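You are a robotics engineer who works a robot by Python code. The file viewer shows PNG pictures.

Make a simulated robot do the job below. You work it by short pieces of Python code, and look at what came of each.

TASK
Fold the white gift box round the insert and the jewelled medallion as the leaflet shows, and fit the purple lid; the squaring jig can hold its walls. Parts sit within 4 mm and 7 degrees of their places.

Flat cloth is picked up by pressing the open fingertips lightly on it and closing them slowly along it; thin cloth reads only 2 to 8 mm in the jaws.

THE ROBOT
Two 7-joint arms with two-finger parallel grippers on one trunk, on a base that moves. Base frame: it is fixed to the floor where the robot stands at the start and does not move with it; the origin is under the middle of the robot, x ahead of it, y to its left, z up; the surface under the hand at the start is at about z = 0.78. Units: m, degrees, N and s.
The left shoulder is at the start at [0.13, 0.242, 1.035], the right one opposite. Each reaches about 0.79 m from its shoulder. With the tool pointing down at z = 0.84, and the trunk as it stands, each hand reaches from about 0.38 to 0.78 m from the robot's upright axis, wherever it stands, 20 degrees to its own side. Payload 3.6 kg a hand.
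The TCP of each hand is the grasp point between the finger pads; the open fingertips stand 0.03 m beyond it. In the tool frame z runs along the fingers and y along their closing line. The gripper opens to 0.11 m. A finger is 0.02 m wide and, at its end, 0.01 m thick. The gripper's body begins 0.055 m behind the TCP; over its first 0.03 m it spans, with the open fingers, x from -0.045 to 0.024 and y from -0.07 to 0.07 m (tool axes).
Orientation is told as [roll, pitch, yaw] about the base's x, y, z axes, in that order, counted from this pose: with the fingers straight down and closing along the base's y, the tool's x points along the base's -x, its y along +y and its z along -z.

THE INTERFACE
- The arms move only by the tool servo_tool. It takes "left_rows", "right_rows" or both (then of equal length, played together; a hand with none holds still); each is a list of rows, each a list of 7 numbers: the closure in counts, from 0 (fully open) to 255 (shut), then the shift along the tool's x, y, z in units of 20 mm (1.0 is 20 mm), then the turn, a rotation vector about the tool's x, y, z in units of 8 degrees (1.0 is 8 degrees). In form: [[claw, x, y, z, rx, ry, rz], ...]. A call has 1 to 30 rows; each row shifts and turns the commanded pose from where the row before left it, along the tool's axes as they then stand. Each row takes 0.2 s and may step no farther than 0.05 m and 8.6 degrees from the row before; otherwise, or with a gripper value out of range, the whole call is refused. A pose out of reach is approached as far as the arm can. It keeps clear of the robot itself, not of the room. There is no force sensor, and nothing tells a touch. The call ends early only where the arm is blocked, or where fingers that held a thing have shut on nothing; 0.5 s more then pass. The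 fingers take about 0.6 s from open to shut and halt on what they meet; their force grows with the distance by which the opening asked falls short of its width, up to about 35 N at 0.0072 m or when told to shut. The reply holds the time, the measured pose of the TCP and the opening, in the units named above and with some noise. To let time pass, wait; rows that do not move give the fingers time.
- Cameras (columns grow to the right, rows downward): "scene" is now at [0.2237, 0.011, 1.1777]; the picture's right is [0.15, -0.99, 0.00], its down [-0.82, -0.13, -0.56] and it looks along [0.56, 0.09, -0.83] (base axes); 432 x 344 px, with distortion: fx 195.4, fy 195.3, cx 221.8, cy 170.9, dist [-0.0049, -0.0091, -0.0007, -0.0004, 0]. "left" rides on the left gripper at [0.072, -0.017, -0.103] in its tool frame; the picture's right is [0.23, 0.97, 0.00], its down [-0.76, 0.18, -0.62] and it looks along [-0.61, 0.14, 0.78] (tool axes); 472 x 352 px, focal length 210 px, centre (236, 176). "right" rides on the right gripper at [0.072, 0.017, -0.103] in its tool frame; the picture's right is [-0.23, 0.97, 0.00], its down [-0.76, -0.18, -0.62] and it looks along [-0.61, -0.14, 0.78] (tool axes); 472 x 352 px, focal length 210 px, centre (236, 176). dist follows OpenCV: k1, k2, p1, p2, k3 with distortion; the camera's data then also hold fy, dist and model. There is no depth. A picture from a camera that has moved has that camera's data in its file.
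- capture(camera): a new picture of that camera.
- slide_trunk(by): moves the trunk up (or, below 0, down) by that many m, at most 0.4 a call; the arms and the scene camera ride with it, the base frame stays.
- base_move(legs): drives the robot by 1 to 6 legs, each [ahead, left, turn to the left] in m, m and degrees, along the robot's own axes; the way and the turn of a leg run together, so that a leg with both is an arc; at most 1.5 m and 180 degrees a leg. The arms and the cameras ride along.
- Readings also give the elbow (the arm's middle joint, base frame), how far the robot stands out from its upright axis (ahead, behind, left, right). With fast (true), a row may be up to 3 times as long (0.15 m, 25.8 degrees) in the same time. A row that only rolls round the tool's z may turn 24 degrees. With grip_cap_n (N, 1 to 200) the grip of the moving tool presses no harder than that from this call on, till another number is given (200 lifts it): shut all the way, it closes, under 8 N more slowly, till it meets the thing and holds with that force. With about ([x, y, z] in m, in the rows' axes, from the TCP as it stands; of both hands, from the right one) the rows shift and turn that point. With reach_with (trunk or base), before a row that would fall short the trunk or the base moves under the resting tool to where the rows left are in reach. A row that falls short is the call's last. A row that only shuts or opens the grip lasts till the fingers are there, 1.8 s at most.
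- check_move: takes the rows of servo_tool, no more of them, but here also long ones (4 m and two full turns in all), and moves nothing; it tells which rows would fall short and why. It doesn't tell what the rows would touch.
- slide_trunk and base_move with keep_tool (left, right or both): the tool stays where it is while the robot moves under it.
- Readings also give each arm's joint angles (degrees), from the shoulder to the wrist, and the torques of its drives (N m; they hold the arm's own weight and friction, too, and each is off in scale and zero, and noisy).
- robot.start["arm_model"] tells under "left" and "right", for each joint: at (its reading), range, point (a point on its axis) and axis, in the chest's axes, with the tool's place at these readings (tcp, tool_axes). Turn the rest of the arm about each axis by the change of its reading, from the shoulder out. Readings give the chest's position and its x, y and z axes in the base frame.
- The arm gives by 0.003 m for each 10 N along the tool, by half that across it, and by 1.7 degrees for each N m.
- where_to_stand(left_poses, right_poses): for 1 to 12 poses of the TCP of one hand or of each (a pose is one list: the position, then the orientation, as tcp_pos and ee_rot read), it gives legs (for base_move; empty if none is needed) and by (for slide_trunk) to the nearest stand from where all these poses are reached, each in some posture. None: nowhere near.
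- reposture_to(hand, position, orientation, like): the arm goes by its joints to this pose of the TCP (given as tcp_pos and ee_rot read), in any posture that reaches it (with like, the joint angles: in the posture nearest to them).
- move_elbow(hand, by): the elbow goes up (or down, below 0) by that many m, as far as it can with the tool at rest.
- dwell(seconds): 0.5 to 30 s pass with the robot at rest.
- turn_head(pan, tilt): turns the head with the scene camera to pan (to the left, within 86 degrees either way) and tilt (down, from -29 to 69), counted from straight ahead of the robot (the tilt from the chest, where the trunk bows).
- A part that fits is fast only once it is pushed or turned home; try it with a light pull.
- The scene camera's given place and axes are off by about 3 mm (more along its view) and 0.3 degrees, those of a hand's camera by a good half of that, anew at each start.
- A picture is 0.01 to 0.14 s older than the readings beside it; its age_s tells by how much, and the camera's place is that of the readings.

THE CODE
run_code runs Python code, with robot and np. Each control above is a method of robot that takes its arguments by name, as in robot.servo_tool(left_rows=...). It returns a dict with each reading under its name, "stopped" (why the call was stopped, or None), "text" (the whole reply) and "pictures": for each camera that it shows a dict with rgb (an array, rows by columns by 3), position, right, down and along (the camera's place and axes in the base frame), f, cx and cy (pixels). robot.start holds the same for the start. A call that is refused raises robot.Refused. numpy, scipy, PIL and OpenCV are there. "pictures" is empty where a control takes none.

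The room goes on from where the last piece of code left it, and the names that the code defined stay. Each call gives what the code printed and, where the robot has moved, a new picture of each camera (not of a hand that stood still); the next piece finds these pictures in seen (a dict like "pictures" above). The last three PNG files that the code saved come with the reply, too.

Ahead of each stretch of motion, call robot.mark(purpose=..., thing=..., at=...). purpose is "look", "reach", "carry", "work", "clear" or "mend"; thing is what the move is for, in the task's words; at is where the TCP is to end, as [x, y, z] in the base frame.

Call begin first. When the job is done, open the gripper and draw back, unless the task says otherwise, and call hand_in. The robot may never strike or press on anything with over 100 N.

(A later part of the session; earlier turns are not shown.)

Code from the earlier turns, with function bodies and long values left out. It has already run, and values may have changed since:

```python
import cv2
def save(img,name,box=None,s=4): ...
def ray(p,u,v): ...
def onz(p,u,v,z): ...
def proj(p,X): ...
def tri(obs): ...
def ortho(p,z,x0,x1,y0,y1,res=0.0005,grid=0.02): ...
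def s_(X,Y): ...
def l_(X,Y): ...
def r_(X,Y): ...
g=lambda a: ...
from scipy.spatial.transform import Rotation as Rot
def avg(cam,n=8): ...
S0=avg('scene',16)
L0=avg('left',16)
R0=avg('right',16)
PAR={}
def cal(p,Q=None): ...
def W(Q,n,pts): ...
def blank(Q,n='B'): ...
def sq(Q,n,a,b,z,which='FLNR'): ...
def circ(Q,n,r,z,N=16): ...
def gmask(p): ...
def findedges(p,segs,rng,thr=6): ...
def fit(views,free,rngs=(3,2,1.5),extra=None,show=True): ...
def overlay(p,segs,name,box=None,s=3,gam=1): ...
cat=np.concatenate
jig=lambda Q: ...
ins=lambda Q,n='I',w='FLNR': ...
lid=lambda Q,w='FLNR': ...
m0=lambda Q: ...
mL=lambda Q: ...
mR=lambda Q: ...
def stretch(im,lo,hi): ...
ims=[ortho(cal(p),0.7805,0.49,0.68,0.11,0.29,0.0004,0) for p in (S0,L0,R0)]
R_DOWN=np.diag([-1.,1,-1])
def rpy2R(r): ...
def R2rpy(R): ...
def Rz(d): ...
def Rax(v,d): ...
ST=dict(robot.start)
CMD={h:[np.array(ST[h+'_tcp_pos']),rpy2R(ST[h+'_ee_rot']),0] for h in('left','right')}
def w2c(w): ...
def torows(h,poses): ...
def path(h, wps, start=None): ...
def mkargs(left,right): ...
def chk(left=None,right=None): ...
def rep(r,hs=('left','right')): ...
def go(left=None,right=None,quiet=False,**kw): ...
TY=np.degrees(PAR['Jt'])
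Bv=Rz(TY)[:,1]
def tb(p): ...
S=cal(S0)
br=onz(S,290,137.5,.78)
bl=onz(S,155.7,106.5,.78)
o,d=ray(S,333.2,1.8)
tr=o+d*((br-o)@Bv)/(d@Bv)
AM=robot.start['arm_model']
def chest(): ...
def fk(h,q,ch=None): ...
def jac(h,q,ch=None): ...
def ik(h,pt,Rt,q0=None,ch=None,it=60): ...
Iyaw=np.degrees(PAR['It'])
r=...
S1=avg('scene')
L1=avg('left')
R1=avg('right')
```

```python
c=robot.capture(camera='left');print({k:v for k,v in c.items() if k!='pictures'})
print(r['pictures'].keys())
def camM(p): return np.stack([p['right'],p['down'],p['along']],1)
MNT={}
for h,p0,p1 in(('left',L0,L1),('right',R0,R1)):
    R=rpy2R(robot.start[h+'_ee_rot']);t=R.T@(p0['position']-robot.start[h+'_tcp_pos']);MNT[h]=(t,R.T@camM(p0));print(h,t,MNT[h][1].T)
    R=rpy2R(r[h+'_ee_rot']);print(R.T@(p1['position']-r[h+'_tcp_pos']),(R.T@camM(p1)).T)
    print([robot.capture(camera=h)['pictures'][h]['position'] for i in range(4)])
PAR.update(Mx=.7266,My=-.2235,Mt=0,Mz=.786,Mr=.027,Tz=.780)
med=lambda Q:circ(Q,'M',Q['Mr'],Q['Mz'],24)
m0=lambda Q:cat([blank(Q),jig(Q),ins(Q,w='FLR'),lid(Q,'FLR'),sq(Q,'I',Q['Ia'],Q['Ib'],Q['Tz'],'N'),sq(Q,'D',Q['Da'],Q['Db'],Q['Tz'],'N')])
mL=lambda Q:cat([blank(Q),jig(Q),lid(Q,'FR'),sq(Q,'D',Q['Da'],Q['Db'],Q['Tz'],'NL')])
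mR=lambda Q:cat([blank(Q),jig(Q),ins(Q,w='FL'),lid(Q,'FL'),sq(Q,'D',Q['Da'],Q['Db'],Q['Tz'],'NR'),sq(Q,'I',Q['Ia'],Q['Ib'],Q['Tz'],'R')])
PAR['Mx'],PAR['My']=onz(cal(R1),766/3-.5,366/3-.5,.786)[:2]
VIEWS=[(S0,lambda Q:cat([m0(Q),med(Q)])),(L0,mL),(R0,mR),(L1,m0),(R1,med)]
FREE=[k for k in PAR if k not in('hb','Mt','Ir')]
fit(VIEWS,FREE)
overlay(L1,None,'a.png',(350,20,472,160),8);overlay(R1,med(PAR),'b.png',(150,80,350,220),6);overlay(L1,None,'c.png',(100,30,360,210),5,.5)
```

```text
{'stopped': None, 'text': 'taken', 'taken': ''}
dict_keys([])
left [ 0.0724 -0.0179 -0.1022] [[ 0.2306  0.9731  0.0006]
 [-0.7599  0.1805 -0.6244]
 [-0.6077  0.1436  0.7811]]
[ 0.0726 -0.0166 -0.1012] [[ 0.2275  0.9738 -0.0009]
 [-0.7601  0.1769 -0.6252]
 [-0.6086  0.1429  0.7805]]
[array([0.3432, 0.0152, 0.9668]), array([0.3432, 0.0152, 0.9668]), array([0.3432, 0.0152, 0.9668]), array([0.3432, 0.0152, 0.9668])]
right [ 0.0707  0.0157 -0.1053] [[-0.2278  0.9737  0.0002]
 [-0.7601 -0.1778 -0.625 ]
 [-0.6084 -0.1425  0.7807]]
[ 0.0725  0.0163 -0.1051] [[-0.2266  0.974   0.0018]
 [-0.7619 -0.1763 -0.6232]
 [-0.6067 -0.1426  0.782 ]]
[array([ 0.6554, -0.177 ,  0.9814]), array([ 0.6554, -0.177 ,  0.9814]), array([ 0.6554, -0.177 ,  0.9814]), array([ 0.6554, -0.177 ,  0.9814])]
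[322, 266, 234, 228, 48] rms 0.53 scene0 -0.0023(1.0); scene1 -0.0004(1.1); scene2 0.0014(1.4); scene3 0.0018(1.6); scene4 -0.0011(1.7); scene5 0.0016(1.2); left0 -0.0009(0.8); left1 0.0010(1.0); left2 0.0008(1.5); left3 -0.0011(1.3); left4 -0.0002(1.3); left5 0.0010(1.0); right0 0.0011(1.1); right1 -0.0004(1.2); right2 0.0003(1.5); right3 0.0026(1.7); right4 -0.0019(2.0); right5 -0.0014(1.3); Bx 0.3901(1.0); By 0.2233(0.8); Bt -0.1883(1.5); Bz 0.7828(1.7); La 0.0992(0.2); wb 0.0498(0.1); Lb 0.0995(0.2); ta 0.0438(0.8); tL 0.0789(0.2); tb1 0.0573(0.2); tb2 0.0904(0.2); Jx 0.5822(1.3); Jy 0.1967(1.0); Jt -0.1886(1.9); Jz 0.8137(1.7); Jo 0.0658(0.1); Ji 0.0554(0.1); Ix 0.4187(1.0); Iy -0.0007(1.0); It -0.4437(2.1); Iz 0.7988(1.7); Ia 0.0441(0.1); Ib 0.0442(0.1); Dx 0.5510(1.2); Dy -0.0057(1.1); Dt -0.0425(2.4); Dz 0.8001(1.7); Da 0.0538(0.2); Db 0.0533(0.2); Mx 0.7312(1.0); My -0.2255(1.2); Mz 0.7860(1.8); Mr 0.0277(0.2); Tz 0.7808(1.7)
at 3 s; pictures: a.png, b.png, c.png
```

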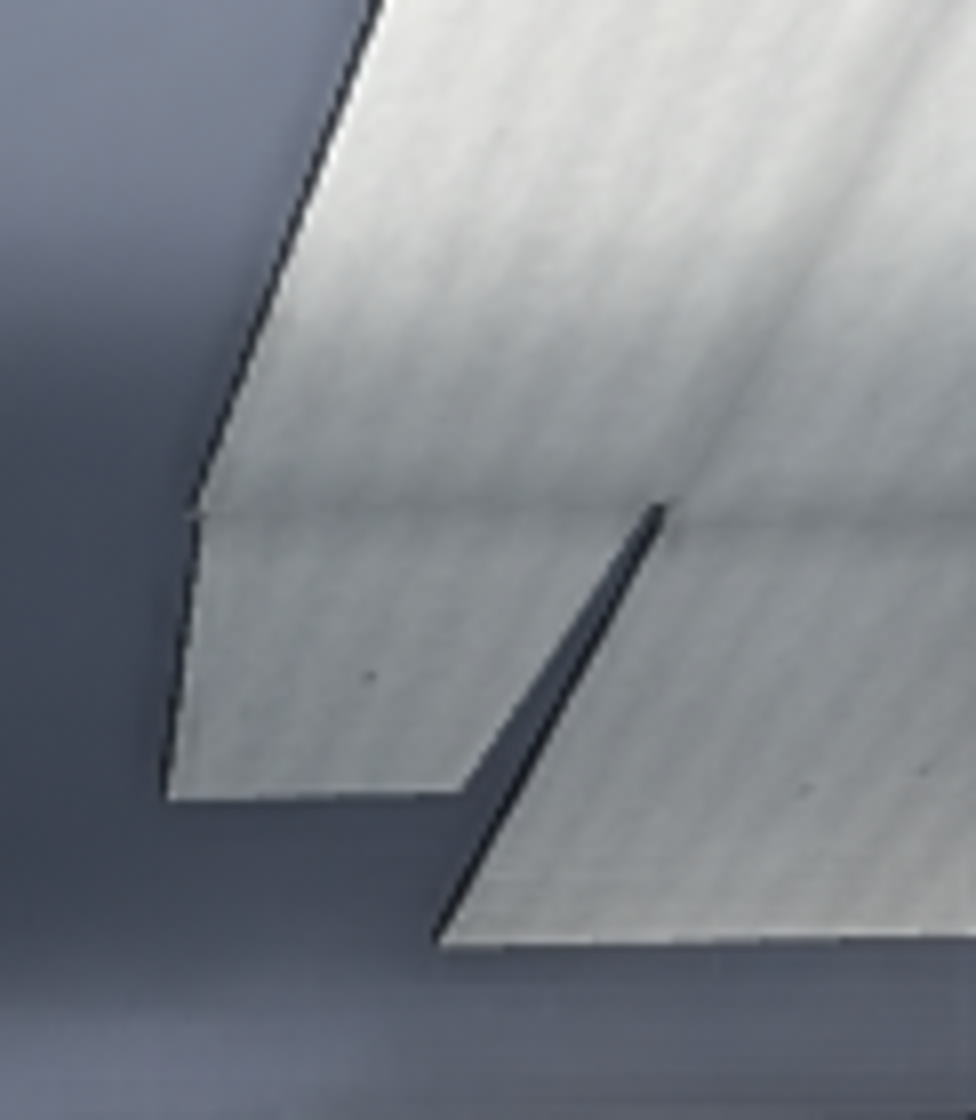

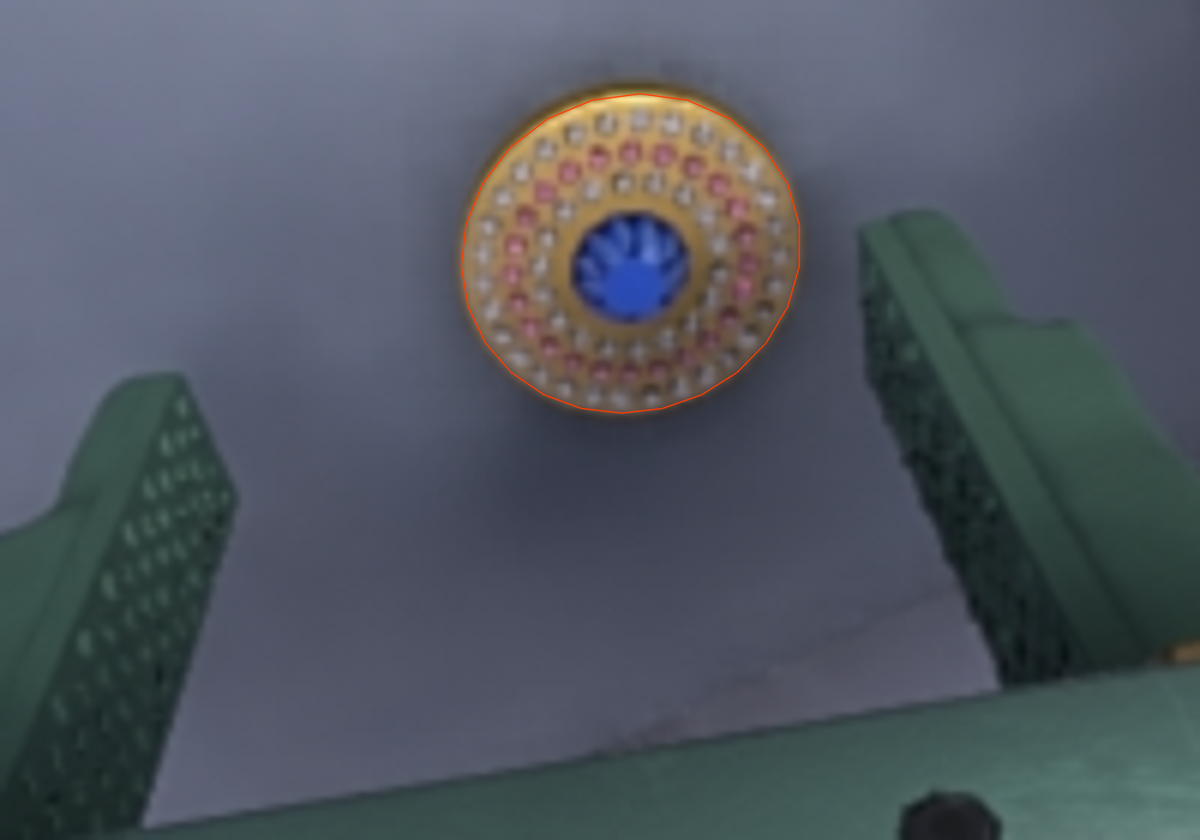

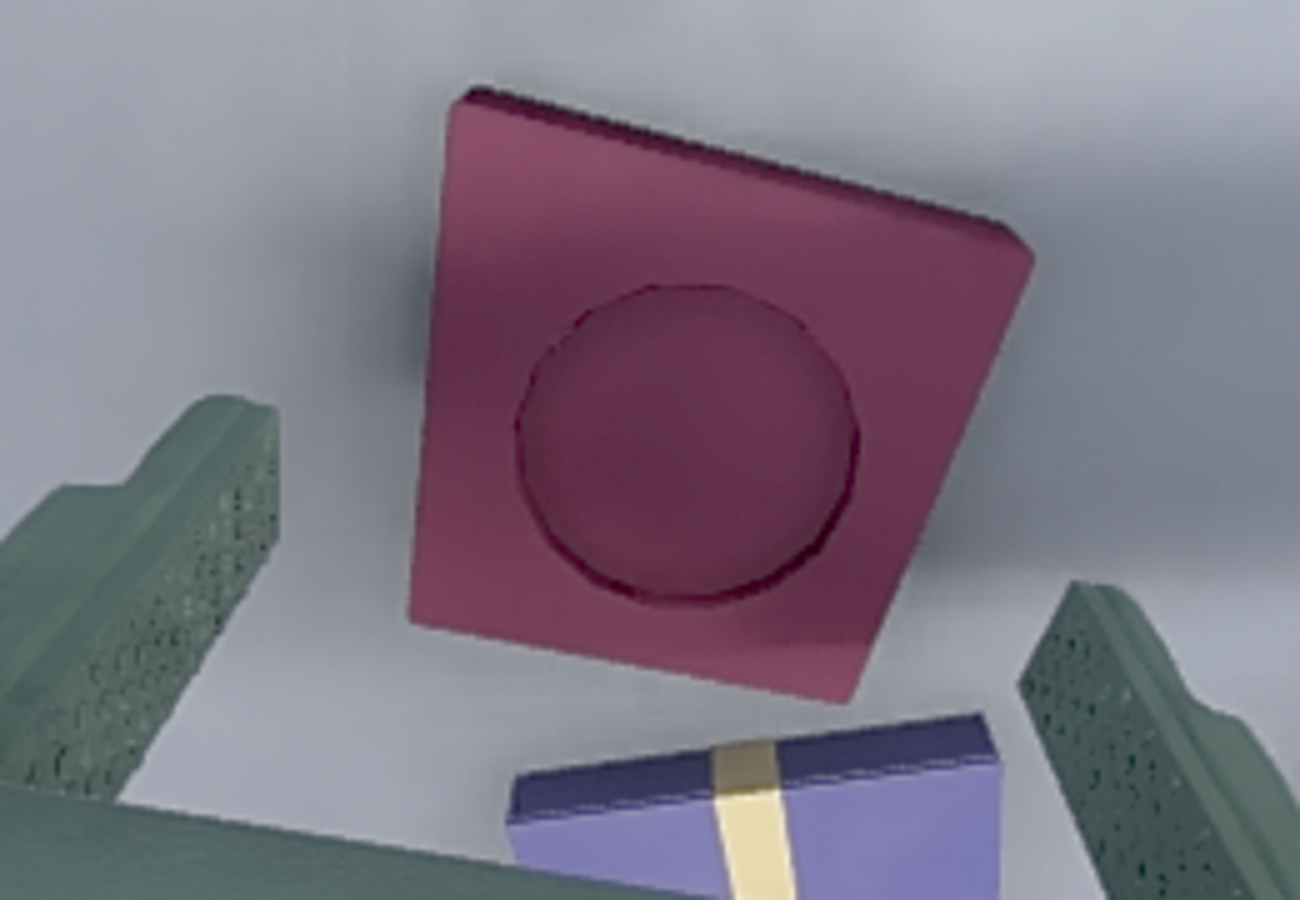

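```python
def mount(h):
    s=1 if h=='left' else -1
    M=np.array([[.2278*s,.9737,0],[-.7601,.1778*s,-.625],[-.6086,.1424*s,.7806]]).T
    return np.array([.072,-.0168*s,-.103]),Rot.from_matrix(M).as_matrix()
def tcpof(p):
    t,M=mount(p['cam']);R=Rot.from_matrix(camM(p)@M.T).as_matrix();return p['position']-R@t,R
def tcp(h): return tcpof(avg(h,1))
def sync(h):
    p,R=tcp(h);CMD[h][0],CMD[h][1]=p,R
def rep(r,hs=('left','right')):
    for h in hs:
        p,R=tcp(h)
        print(h,p,R2rpy(R).round(1),'w',r[h+'_width'],'err mm',np.round((p-CMD[h][0])*1000,1),'rot err',np.degrees(Rot.from_matrix(R@CMD[h][1].T).as_rotvec()).round(2),'read-cam',np.round((np.array(r[h+'_tcp_pos'])-p)*1000,1),'\n   q',r.get(h+'_joint angles'),'tq',r.get(h+'_joint torques'))
for p in(L0,R0,L1,R1):print(tcpof(p)[0],R2rpy(tcpof(p)[1]))
def fingers(P,R,w):
    o=[]
    for s in(1,-1):
        c=[[x,s*(w/2+y),.03] for x,y in((.01,0),(-.01,0),(-.01,.01),(.01,.01))]
        for i in range(4):o+=[[c[i],c[(i+1)%4]],[c[i],[*c[i][:2],.01]]]
    return np.array(o)@R.T+P
overlay(L1,fingers(*tcpof(L1),.11),'a.png',(100,80,360,210),5,.5);overlay(R1,fingers(*tcpof(R1),.078),'b.png',(130,80,360,220),6,.6)
overlay(S1,cat([fingers(*tcpof(L1),.11),fingers(*tcpof(R1),.078)]),'c.png',(200,60,400,240),6,.6)
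```

```text
[0.495  0.2598 1.0163] [-0.0445  0.1342  0.0662]
[ 0.4611 -0.1168  1.0131] [-0.0074  0.2079 -0.0024]
[ 0.4158 -0.0002  0.864 ] [  0.2531  -0.1007 -25.42  ]
[ 0.7075 -0.2288  0.878 ] [  0.1332   0.2508 -31.8336]
at 3 s; pictures: a.png, b.png, c.png
```

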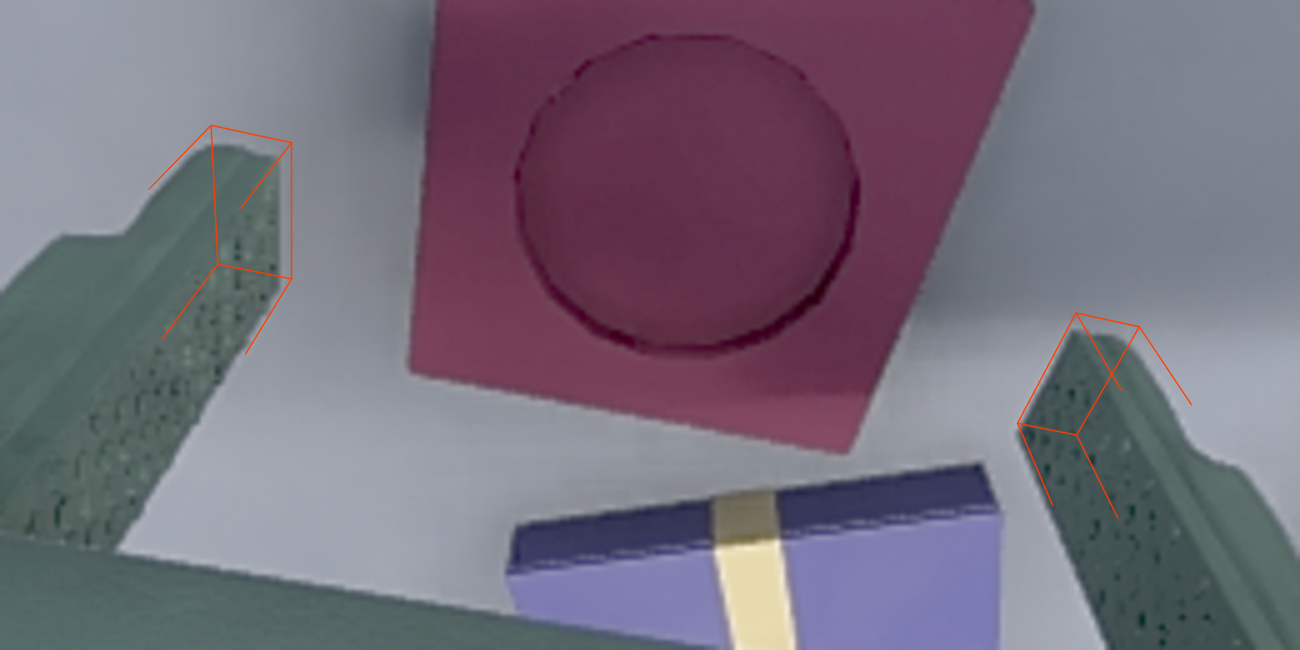

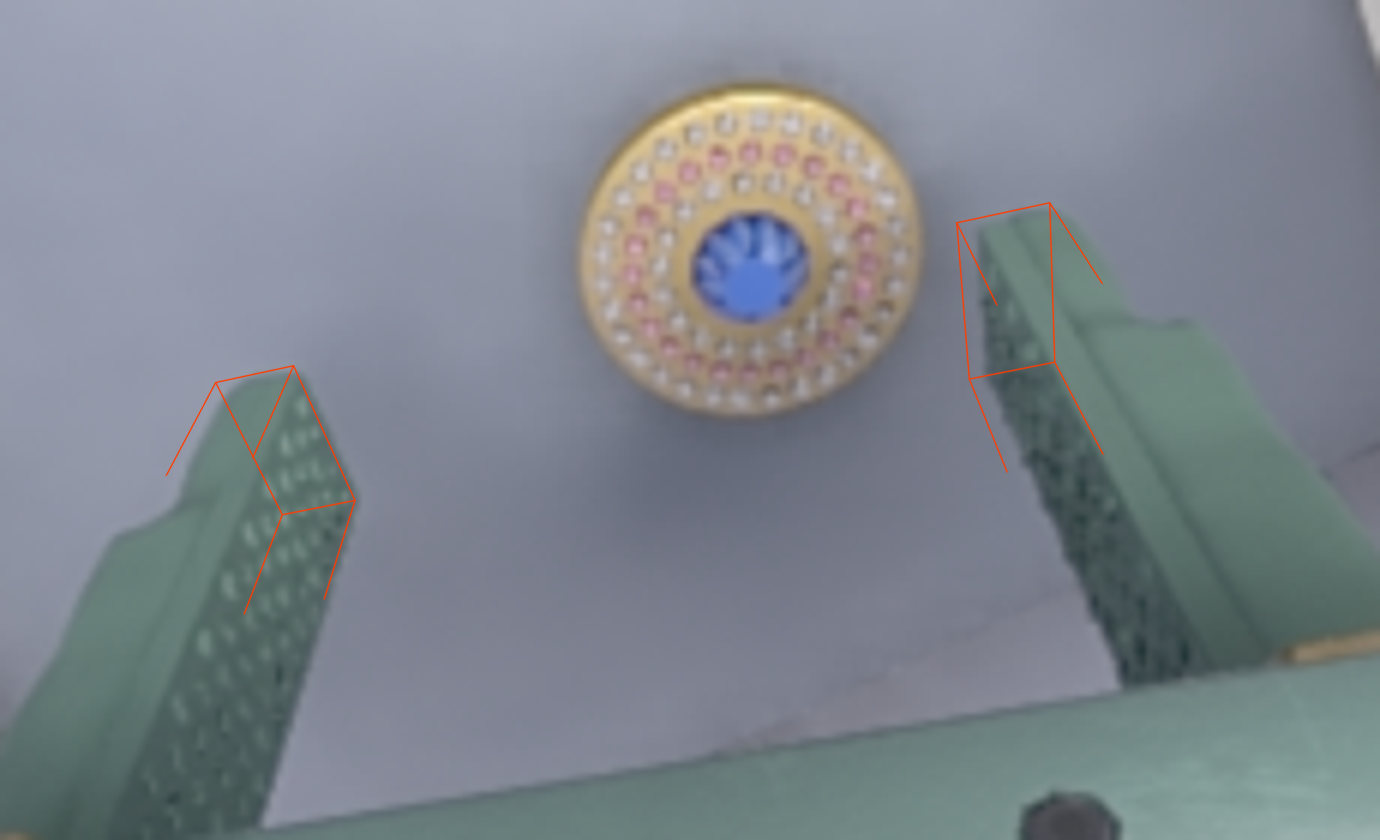

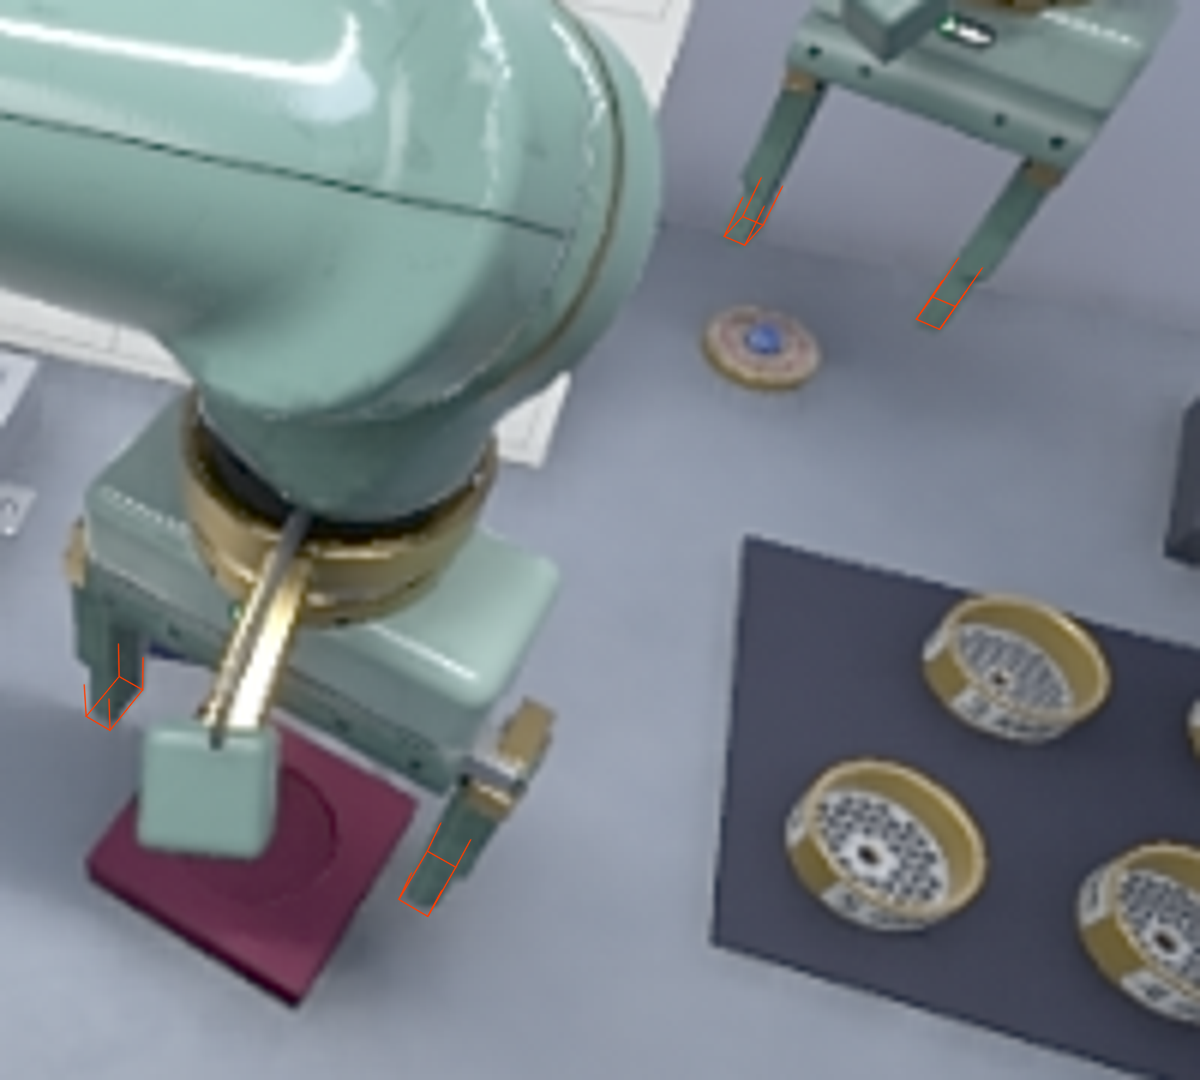

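```python
sync('left');sync('right')
Iyaw=np.degrees(PAR['It']);Byaw=np.degrees(PAR['Bt'])
pI=np.array([PAR['Ix'],PAR['Iy'],.816])
robot.mark(purpose='reach',thing='insert',at=pI.tolist())
r=go(left=path('left',[(pI+[0,0,.02],rpy2R([0,0,Iyaw]),0,2),(pI,None,0,2),(None,None,0),(None,None,255)]),grip_cap_n=20)
if .08<r['left_width']<.092:
    L2=avg('left')
    pB=np.array([PAR['Bx'],PAR['By'],.826])
    robot.mark(purpose='carry',thing='insert',at=[pB[0],pB[1],.817])
    r=go(left=path('left',[(pI+[0,.005,.025],None,255,2),(pB+[0,-.015,.02],rpy2R([0,0,Byaw]),255,7),(pB,None,255,2)]))
    L3=avg('left');S3=avg('scene')
    overlay(L3,blank(PAR),'a.png',(60,0,400,220),4,.7)
```

```text
left [ 0.4195 -0.0035  0.8176] [ -0.4   0.1 -25.1] w 0.0 err mm [ 0.7 -2.7  1.6] rot err [-0.31  0.31  0.27] read-cam [0.1 0.5 0.6] 
   q [104.8, 13.6, -92.0, 113.1, 120.4, -107.1, 108.6] tq [13.06, 0.54, 6.96, 0.23, -0.17, -0.09, 0.0]
at 9 s; pictures: scene, left
```

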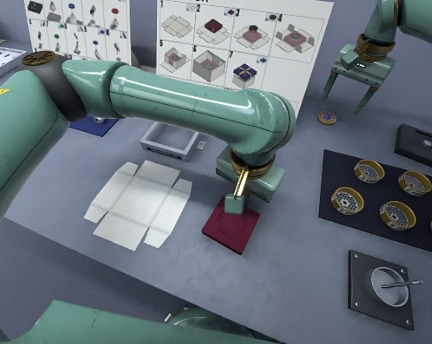

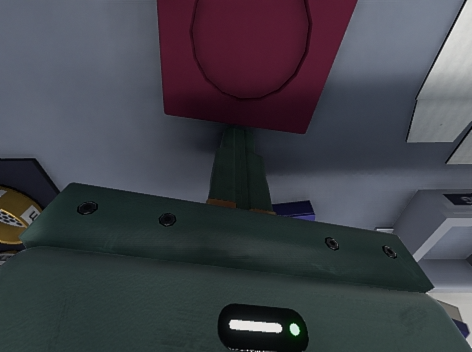

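```python
print(r['text'])
L2=avg('left');S2=avg('scene')
for uv in((164,113),(305,133)):print(onz(cal(L2),*uv,PAR['Iz']))
c1,c2=[onz(cal(L2),*uv,PAR['Iz']) for uv in((164,113),(305,133))]
d=(c2-c1)/np.linalg.norm(c2-c1);t=np.arctan2(-d[0],d[1]);c=(c1+c2)/2-.044*np.array([np.cos(t),np.sin(t),0])
PAR.update(Kx=c[0],Ky=c[1],Kt=t,Kz=PAR['Iz'])
fit([(L2,lambda Q:ins(Q,'K','FLR')),(S2,lambda Q:cat([ins(Q,'K','FLR'),sq(Q,'K',Q['Ia'],Q['Ib'],Q['Tz'],'N')]))],['Kx','Ky','Kt','Kz'])
overlay(L2,cat([ins(PAR,'K'),fingers(*tcpof(L2),0)]),'a.png',(100,0,400,230),4,.5);overlay(S2,cat([ins(PAR,'K'),ins(PAR),blank(PAR)]),'b.png',(80,130,320,270),6,.6)
```

```text
time: 8.6
left_tcp_pos: [0.4196, -0.003, 0.8182]
left_ee_rot: [-0.4, 0.0, -25.2]
left_width: 0.0
left_joint angles: [104.8, 13.6, -92.0, 113.1, 120.4, -107.1, 108.6]
left_joint torques: [13.06, 0.54, 6.96, 0.23, -0.17, -0.09, 0.0]
left_elbow: [0.4395, 0.2854, 1.0192]
right_tcp_pos: [0.7082, -0.2288, 0.8763]
right_ee_rot: [0.2, 0.1, -31.9]
right_width: 0.078
right_joint angles: [118.6, 18.6, -111.3, 44.0, -102.0, 102.9, -157.5]
right_joint torques: [24.91, -0.52, 3.7, -2.82, 0.04, 0.03, -0.06]
right_elbow: [0.4328, -0.314, 1.0801]
left joints allow a turn about the tool's z of: [310.0, -120.0]
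trunk travel left (down, up): [-0.154, 0.609]
robot x, y, heading: [-0.0017, -0.0, 0.2]
stands out: [0.758, 0.27, 0.342, 0.388]
chest position: [0.1121, -0.0002, 1.041]
chest axes: [[0.9514, 0.0001, -0.308], [0.0, 1.0, 0.0002], [0.308, -0.0001, 0.9514]]
head pan, tilt: [8.8, 55.6]
[ 0.3874 -0.0419  0.7988]
[0.4183 0.0409 0.7988]
[41, 46] rms 0.84 Kx 0.3622(0.1); Ky 0.0147(0.0); Kt -0.3608(2.2); Kz 0.7990(0.1)
at 9 s; pictures: a.png, b.png
```

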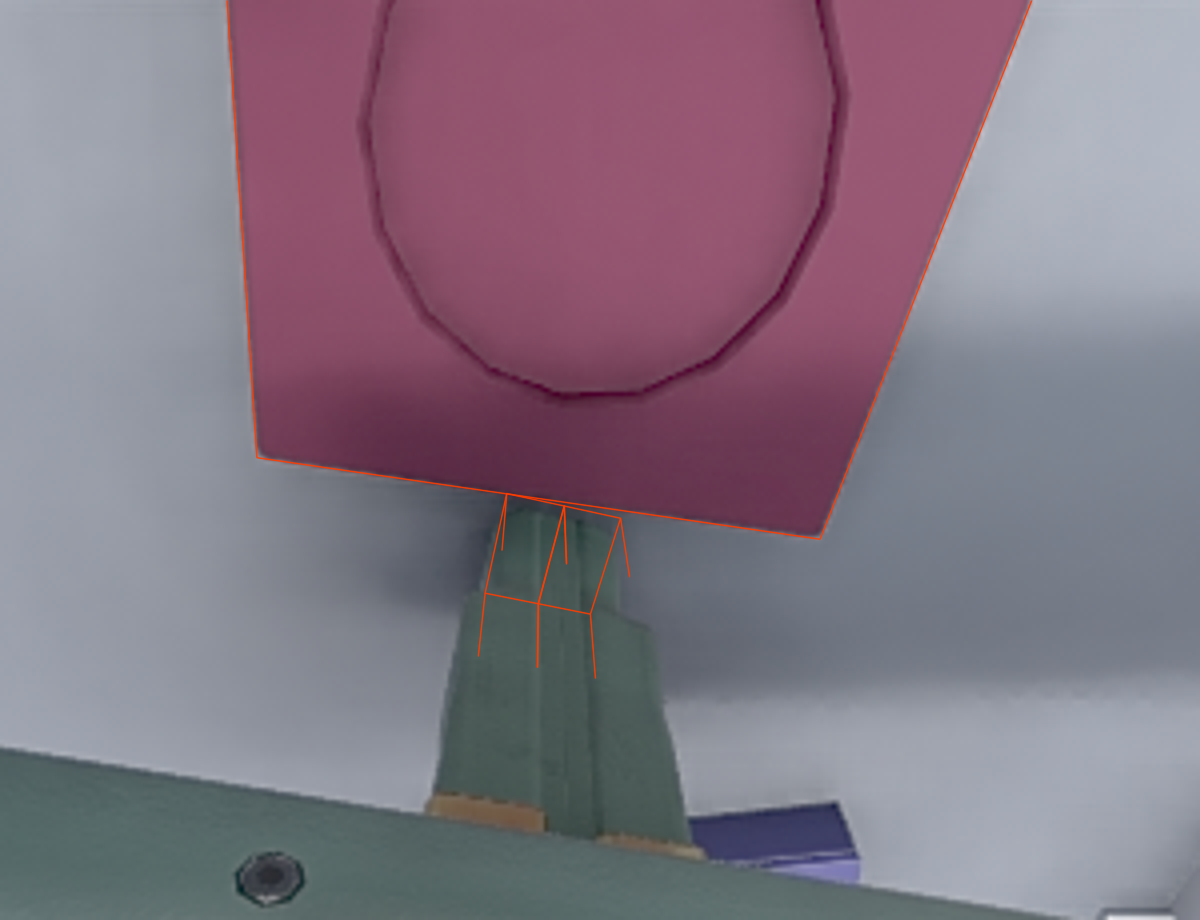

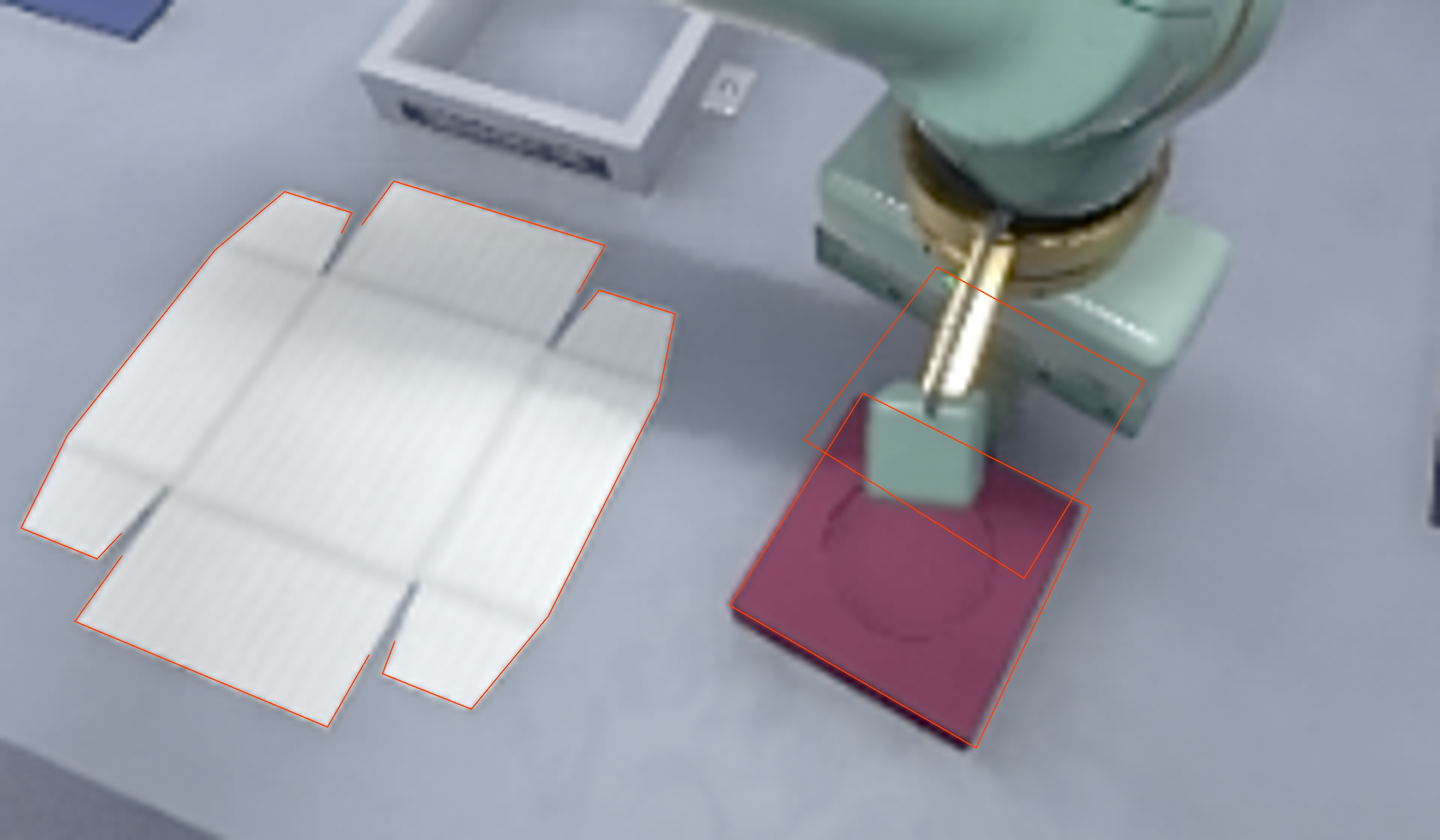

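```python
fit([(S2,lambda Q:cat([ins(Q,'K','FLR'),sq(Q,'K',Q['Ia'],Q['Ib'],Q['Tz'],'N')]))],['Kx','Ky','Kt'],(4,3,2))
overlay(L2,cat([ins(PAR,'K'),blank(PAR),jig(PAR),lid(PAR)]),'a.png',(120,0,472,260),4,.6)
fit([(L2,lambda Q:ins(Q,'K','FLR'))],['Kx','Ky','Kt','Kz'],(8,4,2))
print(S2['position'],S0['position'],S2['along'],S0['along'])
print(fk('left',ST['left_joint angles'])[0],fk('right',ST['right_joint angles'])[0],tcp('right')[0])
```

```text
[46] rms 0.38 Kx 0.3630(0.2); Ky 0.0160(0.1); Kt -0.3576(5.3)
[41] rms 0.43 Kx 0.3621(0.1); Ky 0.0147(0.0); Kt -0.3600(2.2); Kz 0.7991(0.1)
[0.224  0.0107 1.1774] [0.2237 0.011  1.1777] [ 0.5583  0.0866 -0.8251] [ 0.5583  0.0864 -0.8251]
[ 0.4201 -0.0033  0.8188] [ 0.7074 -0.2295  0.8773] [ 0.7072 -0.2289  0.8782]
at 9 s; pictures: a.png
```

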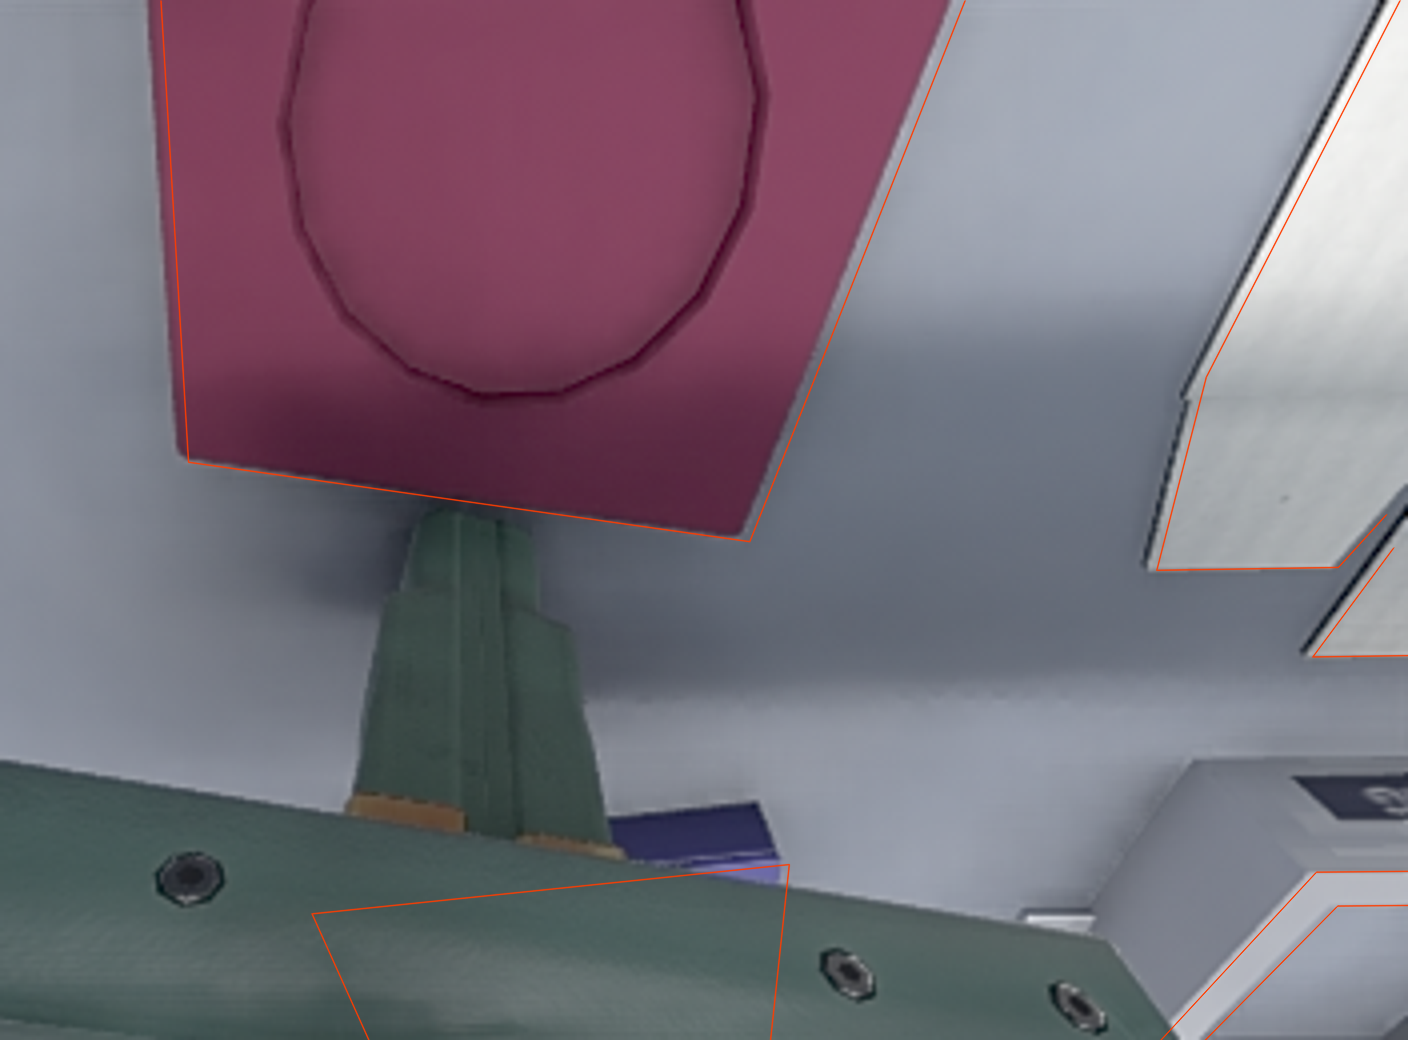

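```python
pI=np.array([.3628,.0158,.8135]);Iyaw=-20.6
pl=path('left',[(CMD['left'][0]+[0,0,.022],None,0,3),(pI+[0,0,.022],rpy2R([0,0,Iyaw]),0,3),(pI,None,0,3)])
t=robot.check_move(**mkargs(pl,None)[1])['text'];print(t)
if 'every row' in t:
    robot.mark(purpose='mend',thing='insert',at=pI.tolist())
    r=go(left=pl);print(r['time'])
    L2=avg('left')
    fit([(L2,lambda Q:ins(Q,'K'))],['Kx','Ky','Kt','Kz'],(6,4,2))
    overlay(L2,cat([ins(PAR,'K'),blank(PAR),fingers(*tcpof(L2),.11)]),'a.png',(80,0,472,230),3,.6)
```

```text
every row is in reach
left [0.3642 0.0121 0.8144] [ -0.2   0.1 -20.4] w 0.1095 err mm [ 1.4 -3.7  0.9] rot err [-0.16  0.19  0.2 ] read-cam [ 1.9  1.6 -0.4] 
   q [106.9, 14.7, -95.2, 125.1, 118.6, -103.8, 122.8] tq [12.41, 0.73, 6.92, 0.34, -0.06, -0.08, 0.09]
10.9
[78] rms 0.45 Kx 0.3609(0.0); Ky 0.0147(0.0); Kt -0.3595(1.4); Kz 0.7991(0.1)
at 11 s; pictures: scene, left, a.png
```

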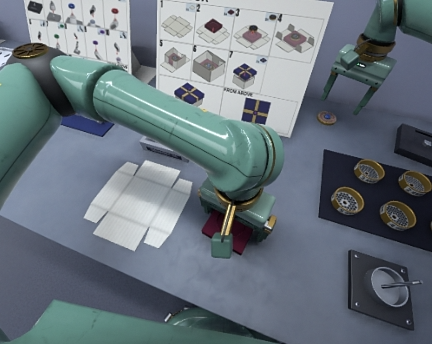

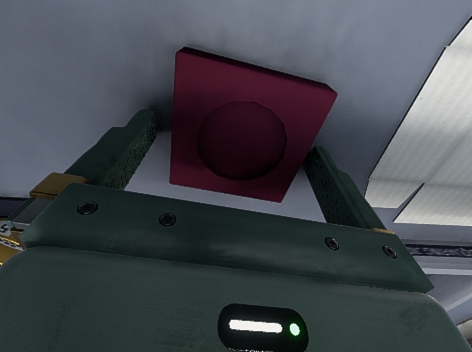

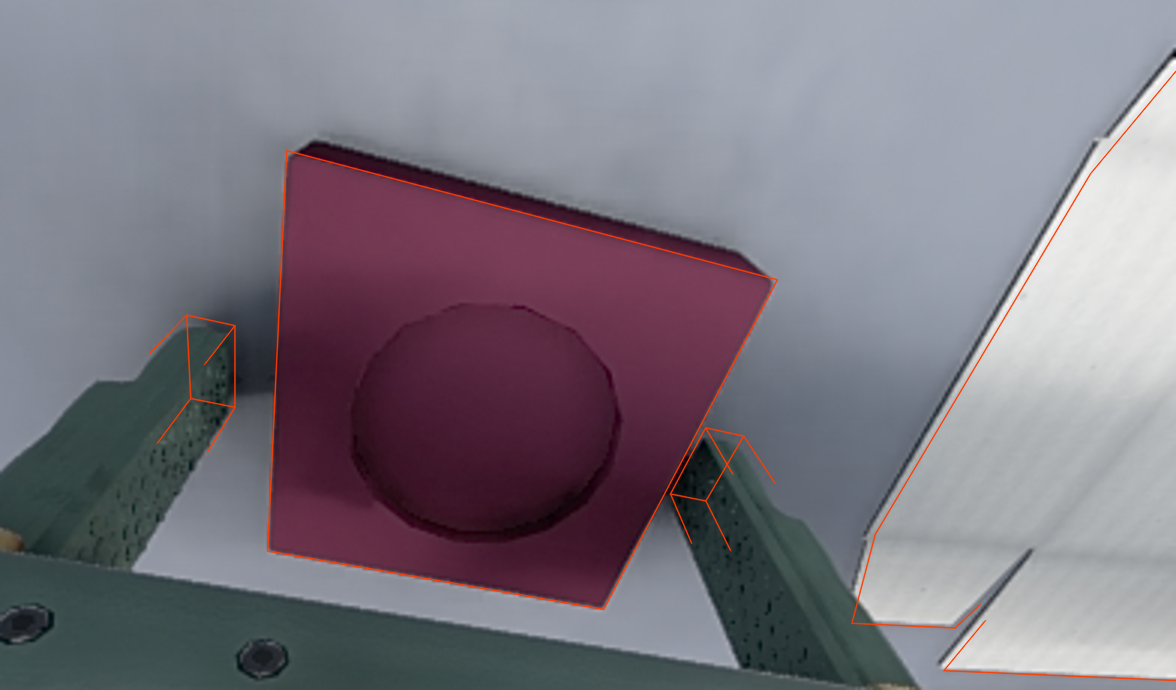

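```python
sync('left')
pI=np.array([PAR['Kx'],PAR['Ky'],.8142])
robot.mark(purpose='reach',thing='insert',at=pI.tolist())
r=go(left=path('left',[(pI,rpy2R([0,0,-20.6]),w2c(.097)),(None,None,w2c(.083))]),grip_cap_n=10);print(r['time'])
L2=avg('left')
fit([(L2,lambda Q:ins(Q,'K'))],['Kx','Ky','Kt','Kz'],(6,4,2))
overlay(L2,cat([ins(PAR,'K'),blank(PAR),fingers(*tcpof(L2),r['left_width'])]),'a.png',(80,0,472,230),3,.6)
```

```text
left [0.3601 0.0152 0.8139] [ -0.2   0.  -20.5] w 0.0887 err mm [-0.8  0.5 -0.3] rot err [-0.19  0.09  0.11] read-cam [1.8 0.9 2.3] 
   q [107.2, 14.9, -95.4, 126.2, 118.4, -103.6, 123.5] tq [12.43, 0.66, 7.05, 0.32, -0.1, -0.04, 0.07]
13.2
[66] rms 0.52 Kx 0.3601(0.1); Ky 0.0144(0.1); Kt -0.3599(1.5); Kz 0.7988(0.1)
at 13 s; pictures: scene, left, a.png
```

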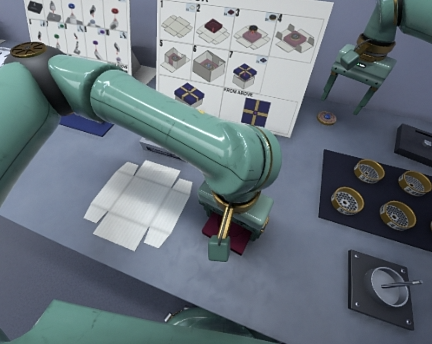

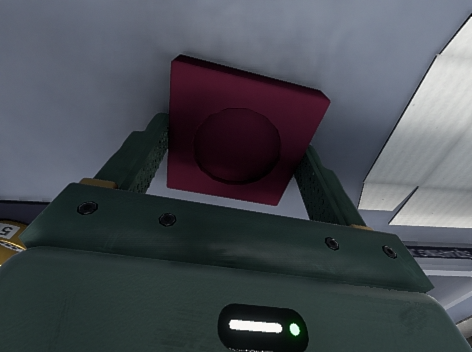

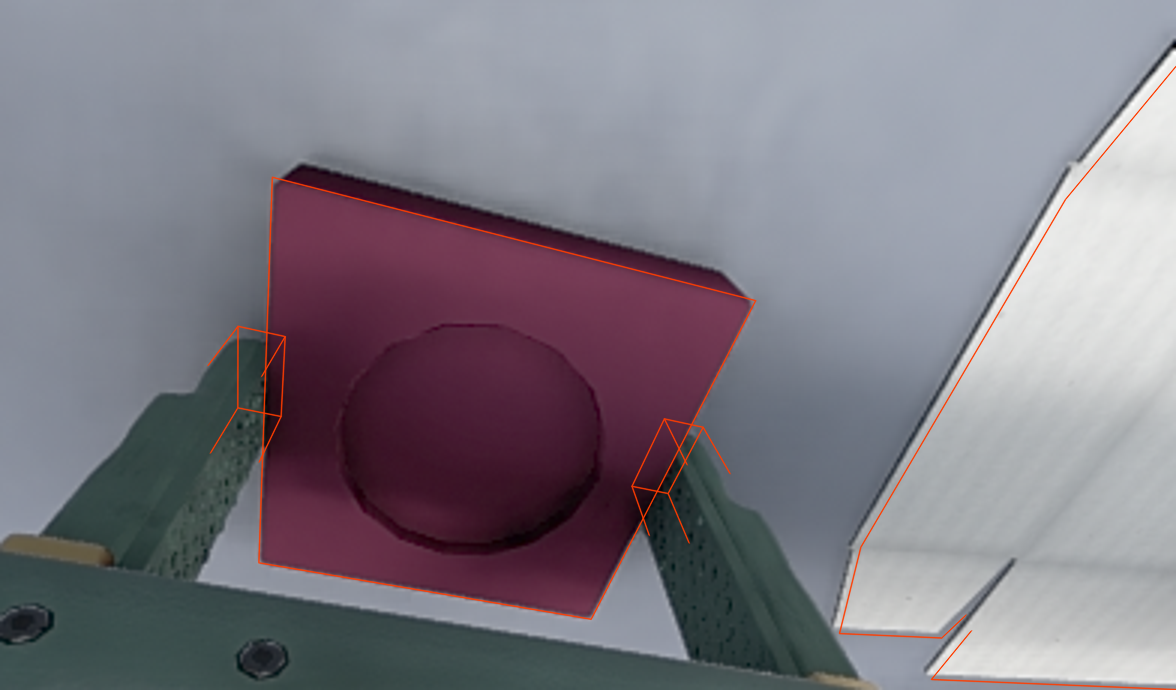

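```python
PAR.update(ta=.048,tb3=.0985)
def blank(Q,n='B'):
    o=[];z=Q['Bz']
    for a in (1,-1):
        o.append([[a*Q['La'],-Q['wb'],z],[a*Q['La'],Q['wb'],z]])
        o.append([[-Q['ta'],a*Q['Lb'],z],[Q['ta'],a*Q['Lb'],z]])
        for b in (1,-1):
            o.append([[a*Q['La'],b*Q['wb'],z],[a*.075,b*Q['wb'],z]])
            o.append([[a*Q['tL'],b*Q['tb1'],z],[a*Q['tL'],b*Q['tb2'],z]])
            o.append([[a*Q['tL'],b*Q['tb2'],z],[a*Q['ta'],b*Q['tb3'],z]])
            o.append([[a*Q['tL'],b*Q['tb1'],z],[a*(.7*Q['tL']+.3*Q['ta']),b*(.7*Q['tb1']+.3*Q['hb']),z]])
    return W(Q,n,o)
pB=np.array([PAR['Bx'],PAR['By']-.001,.823])
robot.mark(purpose='carry',thing='insert',at=[pB[0],pB[1],.815])
r=go(left=path('left',[(pI+[0,.005,.022],None,None,2),(pB+[0,-.015,.016],rpy2R([0,0,Byaw]),None,7),(pB,None,None,2)]))
L3=avg('left');S3=avg('scene')
PAR.update(Kx=pB[0],Ky=pB[1],Kt=PAR['Bt'],Kz=.808)
fit([(L3,lambda Q:ins(Q,'K'))],['Kx','Ky','Kt','Kz'],(6,4,2))
fit([(L3,blank)],['Bx','By','Bt','Bz'],(6,4,2))
overlay(L3,cat([ins(PAR,'K'),blank(PAR)]),'a.png',(40,0,440,230),3,.7)
```

```text
left [0.3893 0.2256 0.8231] [ -0.    0.2 -10.9] w 0.0887 err mm [-0.8  3.3  0.1] rot err [-0.01  0.21 -0.09] read-cam [-0.2 -0.9 -0. ] 
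   q [106.3, 61.2, -93.3, 139.9, 119.6, -106.1, 101.6] tq [10.15, -0.02, 5.94, 0.29, -0.03, -0.08, 0.12]
[63] rms 0.45 Kx 0.3897(0.1); Ky 0.2249(0.1); Kt -0.1943(1.5); Kz 0.8077(0.1)
[103] rms 0.56 Bx 0.3891(0.1); By 0.2250(0.0); Bt -0.1903(0.9); Bz 0.7825(0.1)
at 16 s; pictures: scene, left, a.png
```

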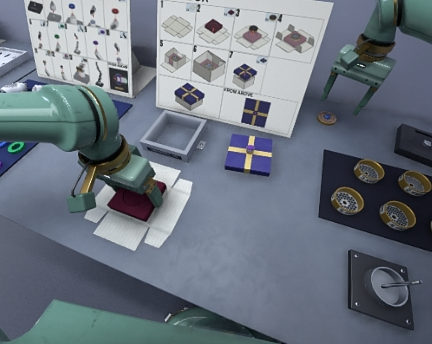

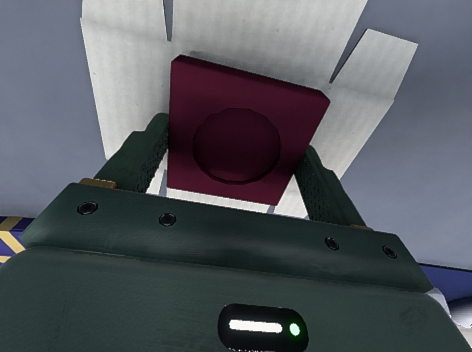

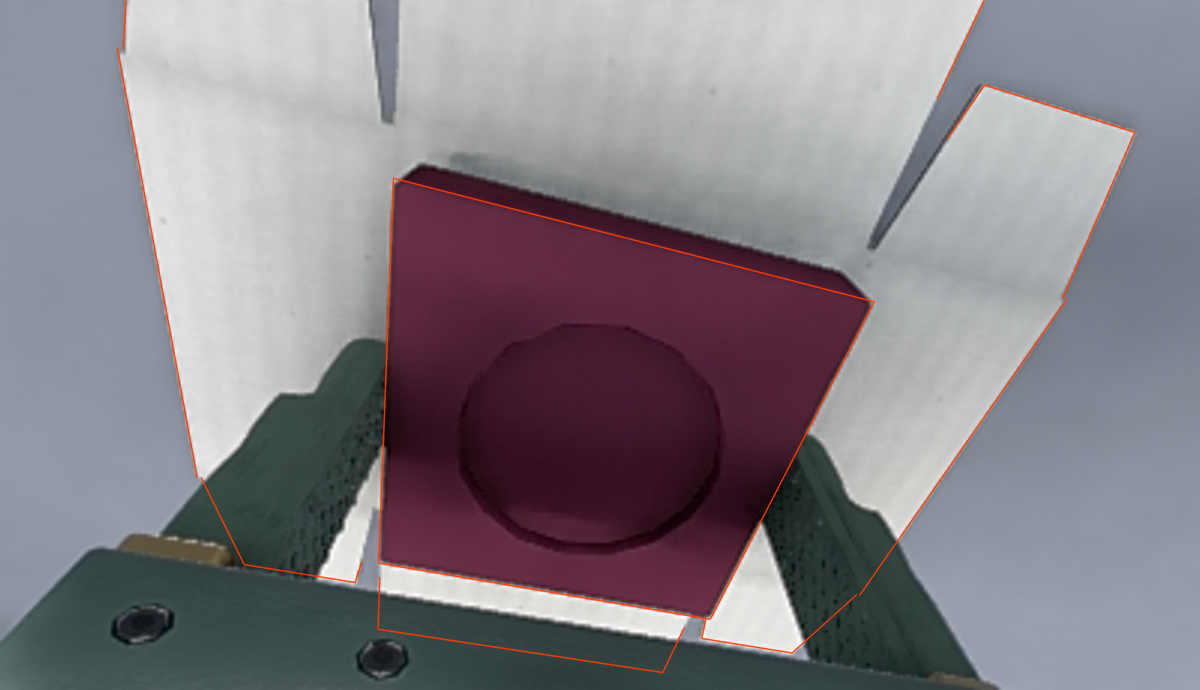

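```python
p0=CMD['left'][0]+[-.0005,0,0]
robot.mark(purpose='work',thing='insert',at=(p0+[0,0,-.008]).tolist())
r=go(left=path('left',[(p0+[0,0,-.0105],rpy2R([0,-.1,Byaw+.2]),None,3)]))
L4=avg('left');PAR['Kz']=.8
fit([(L4,lambda Q:ins(Q,'K'))],['Kx','Ky','Kt','Kz'],(4,2));fit([(L4,blank)],['Bx','By','Bt','Bz'],(4,2))
r=go(left=path('left',[(p0+[0,0,-.003],None,None,2)]))
L5=avg('left');PAR['Kz']=.805
fit([(L5,lambda Q:ins(Q,'K'))],['Kx','Ky','Kt','Kz'],(4,2));fit([(L5,blank)],['Bx','By','Bt','Bz'],(6,4,2))
overlay(L5,cat([ins(PAR,'K'),blank(PAR)]),'a.png',(40,0,440,230),3,.7)
```

```text
left [0.3889 0.2243 0.815 ] [ -0.2  -0.3 -10.8] w 0.0887 err mm [-0.7  2.1  2.5] rot err [-0.2  -0.13 -0.19] read-cam [ 1.7 -0.9  1.7] 
   q [104.8, 61.1, -93.6, 140.0, 117.1, -105.1, 101.5] tq [8.19, 1.35, 4.48, -0.54, -0.44, -0.34, 0.01]
[63] rms 0.43 Kx 0.3892(0.1); Ky 0.2235(0.1); Kt -0.1920(1.5); Kz 0.7998(0.1)
[94] rms 0.44 Bx 0.3884(0.1); By 0.2247(0.0); Bt -0.1907(0.9); Bz 0.7817(0.1)
left [0.3881 0.2247 0.8205] [ -0.1  -0.1 -10.7] w 0.0887 err mm [-1.5  2.4  0.5] rot err [-0.12  0.06 -0.12] read-cam [ 1.8  0.5 -1. ] 
   q [105.7, 61.3, -93.4, 140.2, 118.4, -105.7, 101.8] tq [10.21, 0.84, 6.03, 0.27, -0.02, -0.13, 0.01]
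[63] rms 0.45 Kx 0.3885(0.1); Ky 0.2239(0.1); Kt -0.1912(1.5); Kz 0.8053(0.1)
[94] rms 0.45 Bx 0.3881(0.1); By 0.2249(0.0); Bt -0.1889(1.0); Bz 0.7836(0.1)
at 18 s; pictures: scene, left, a.png
```

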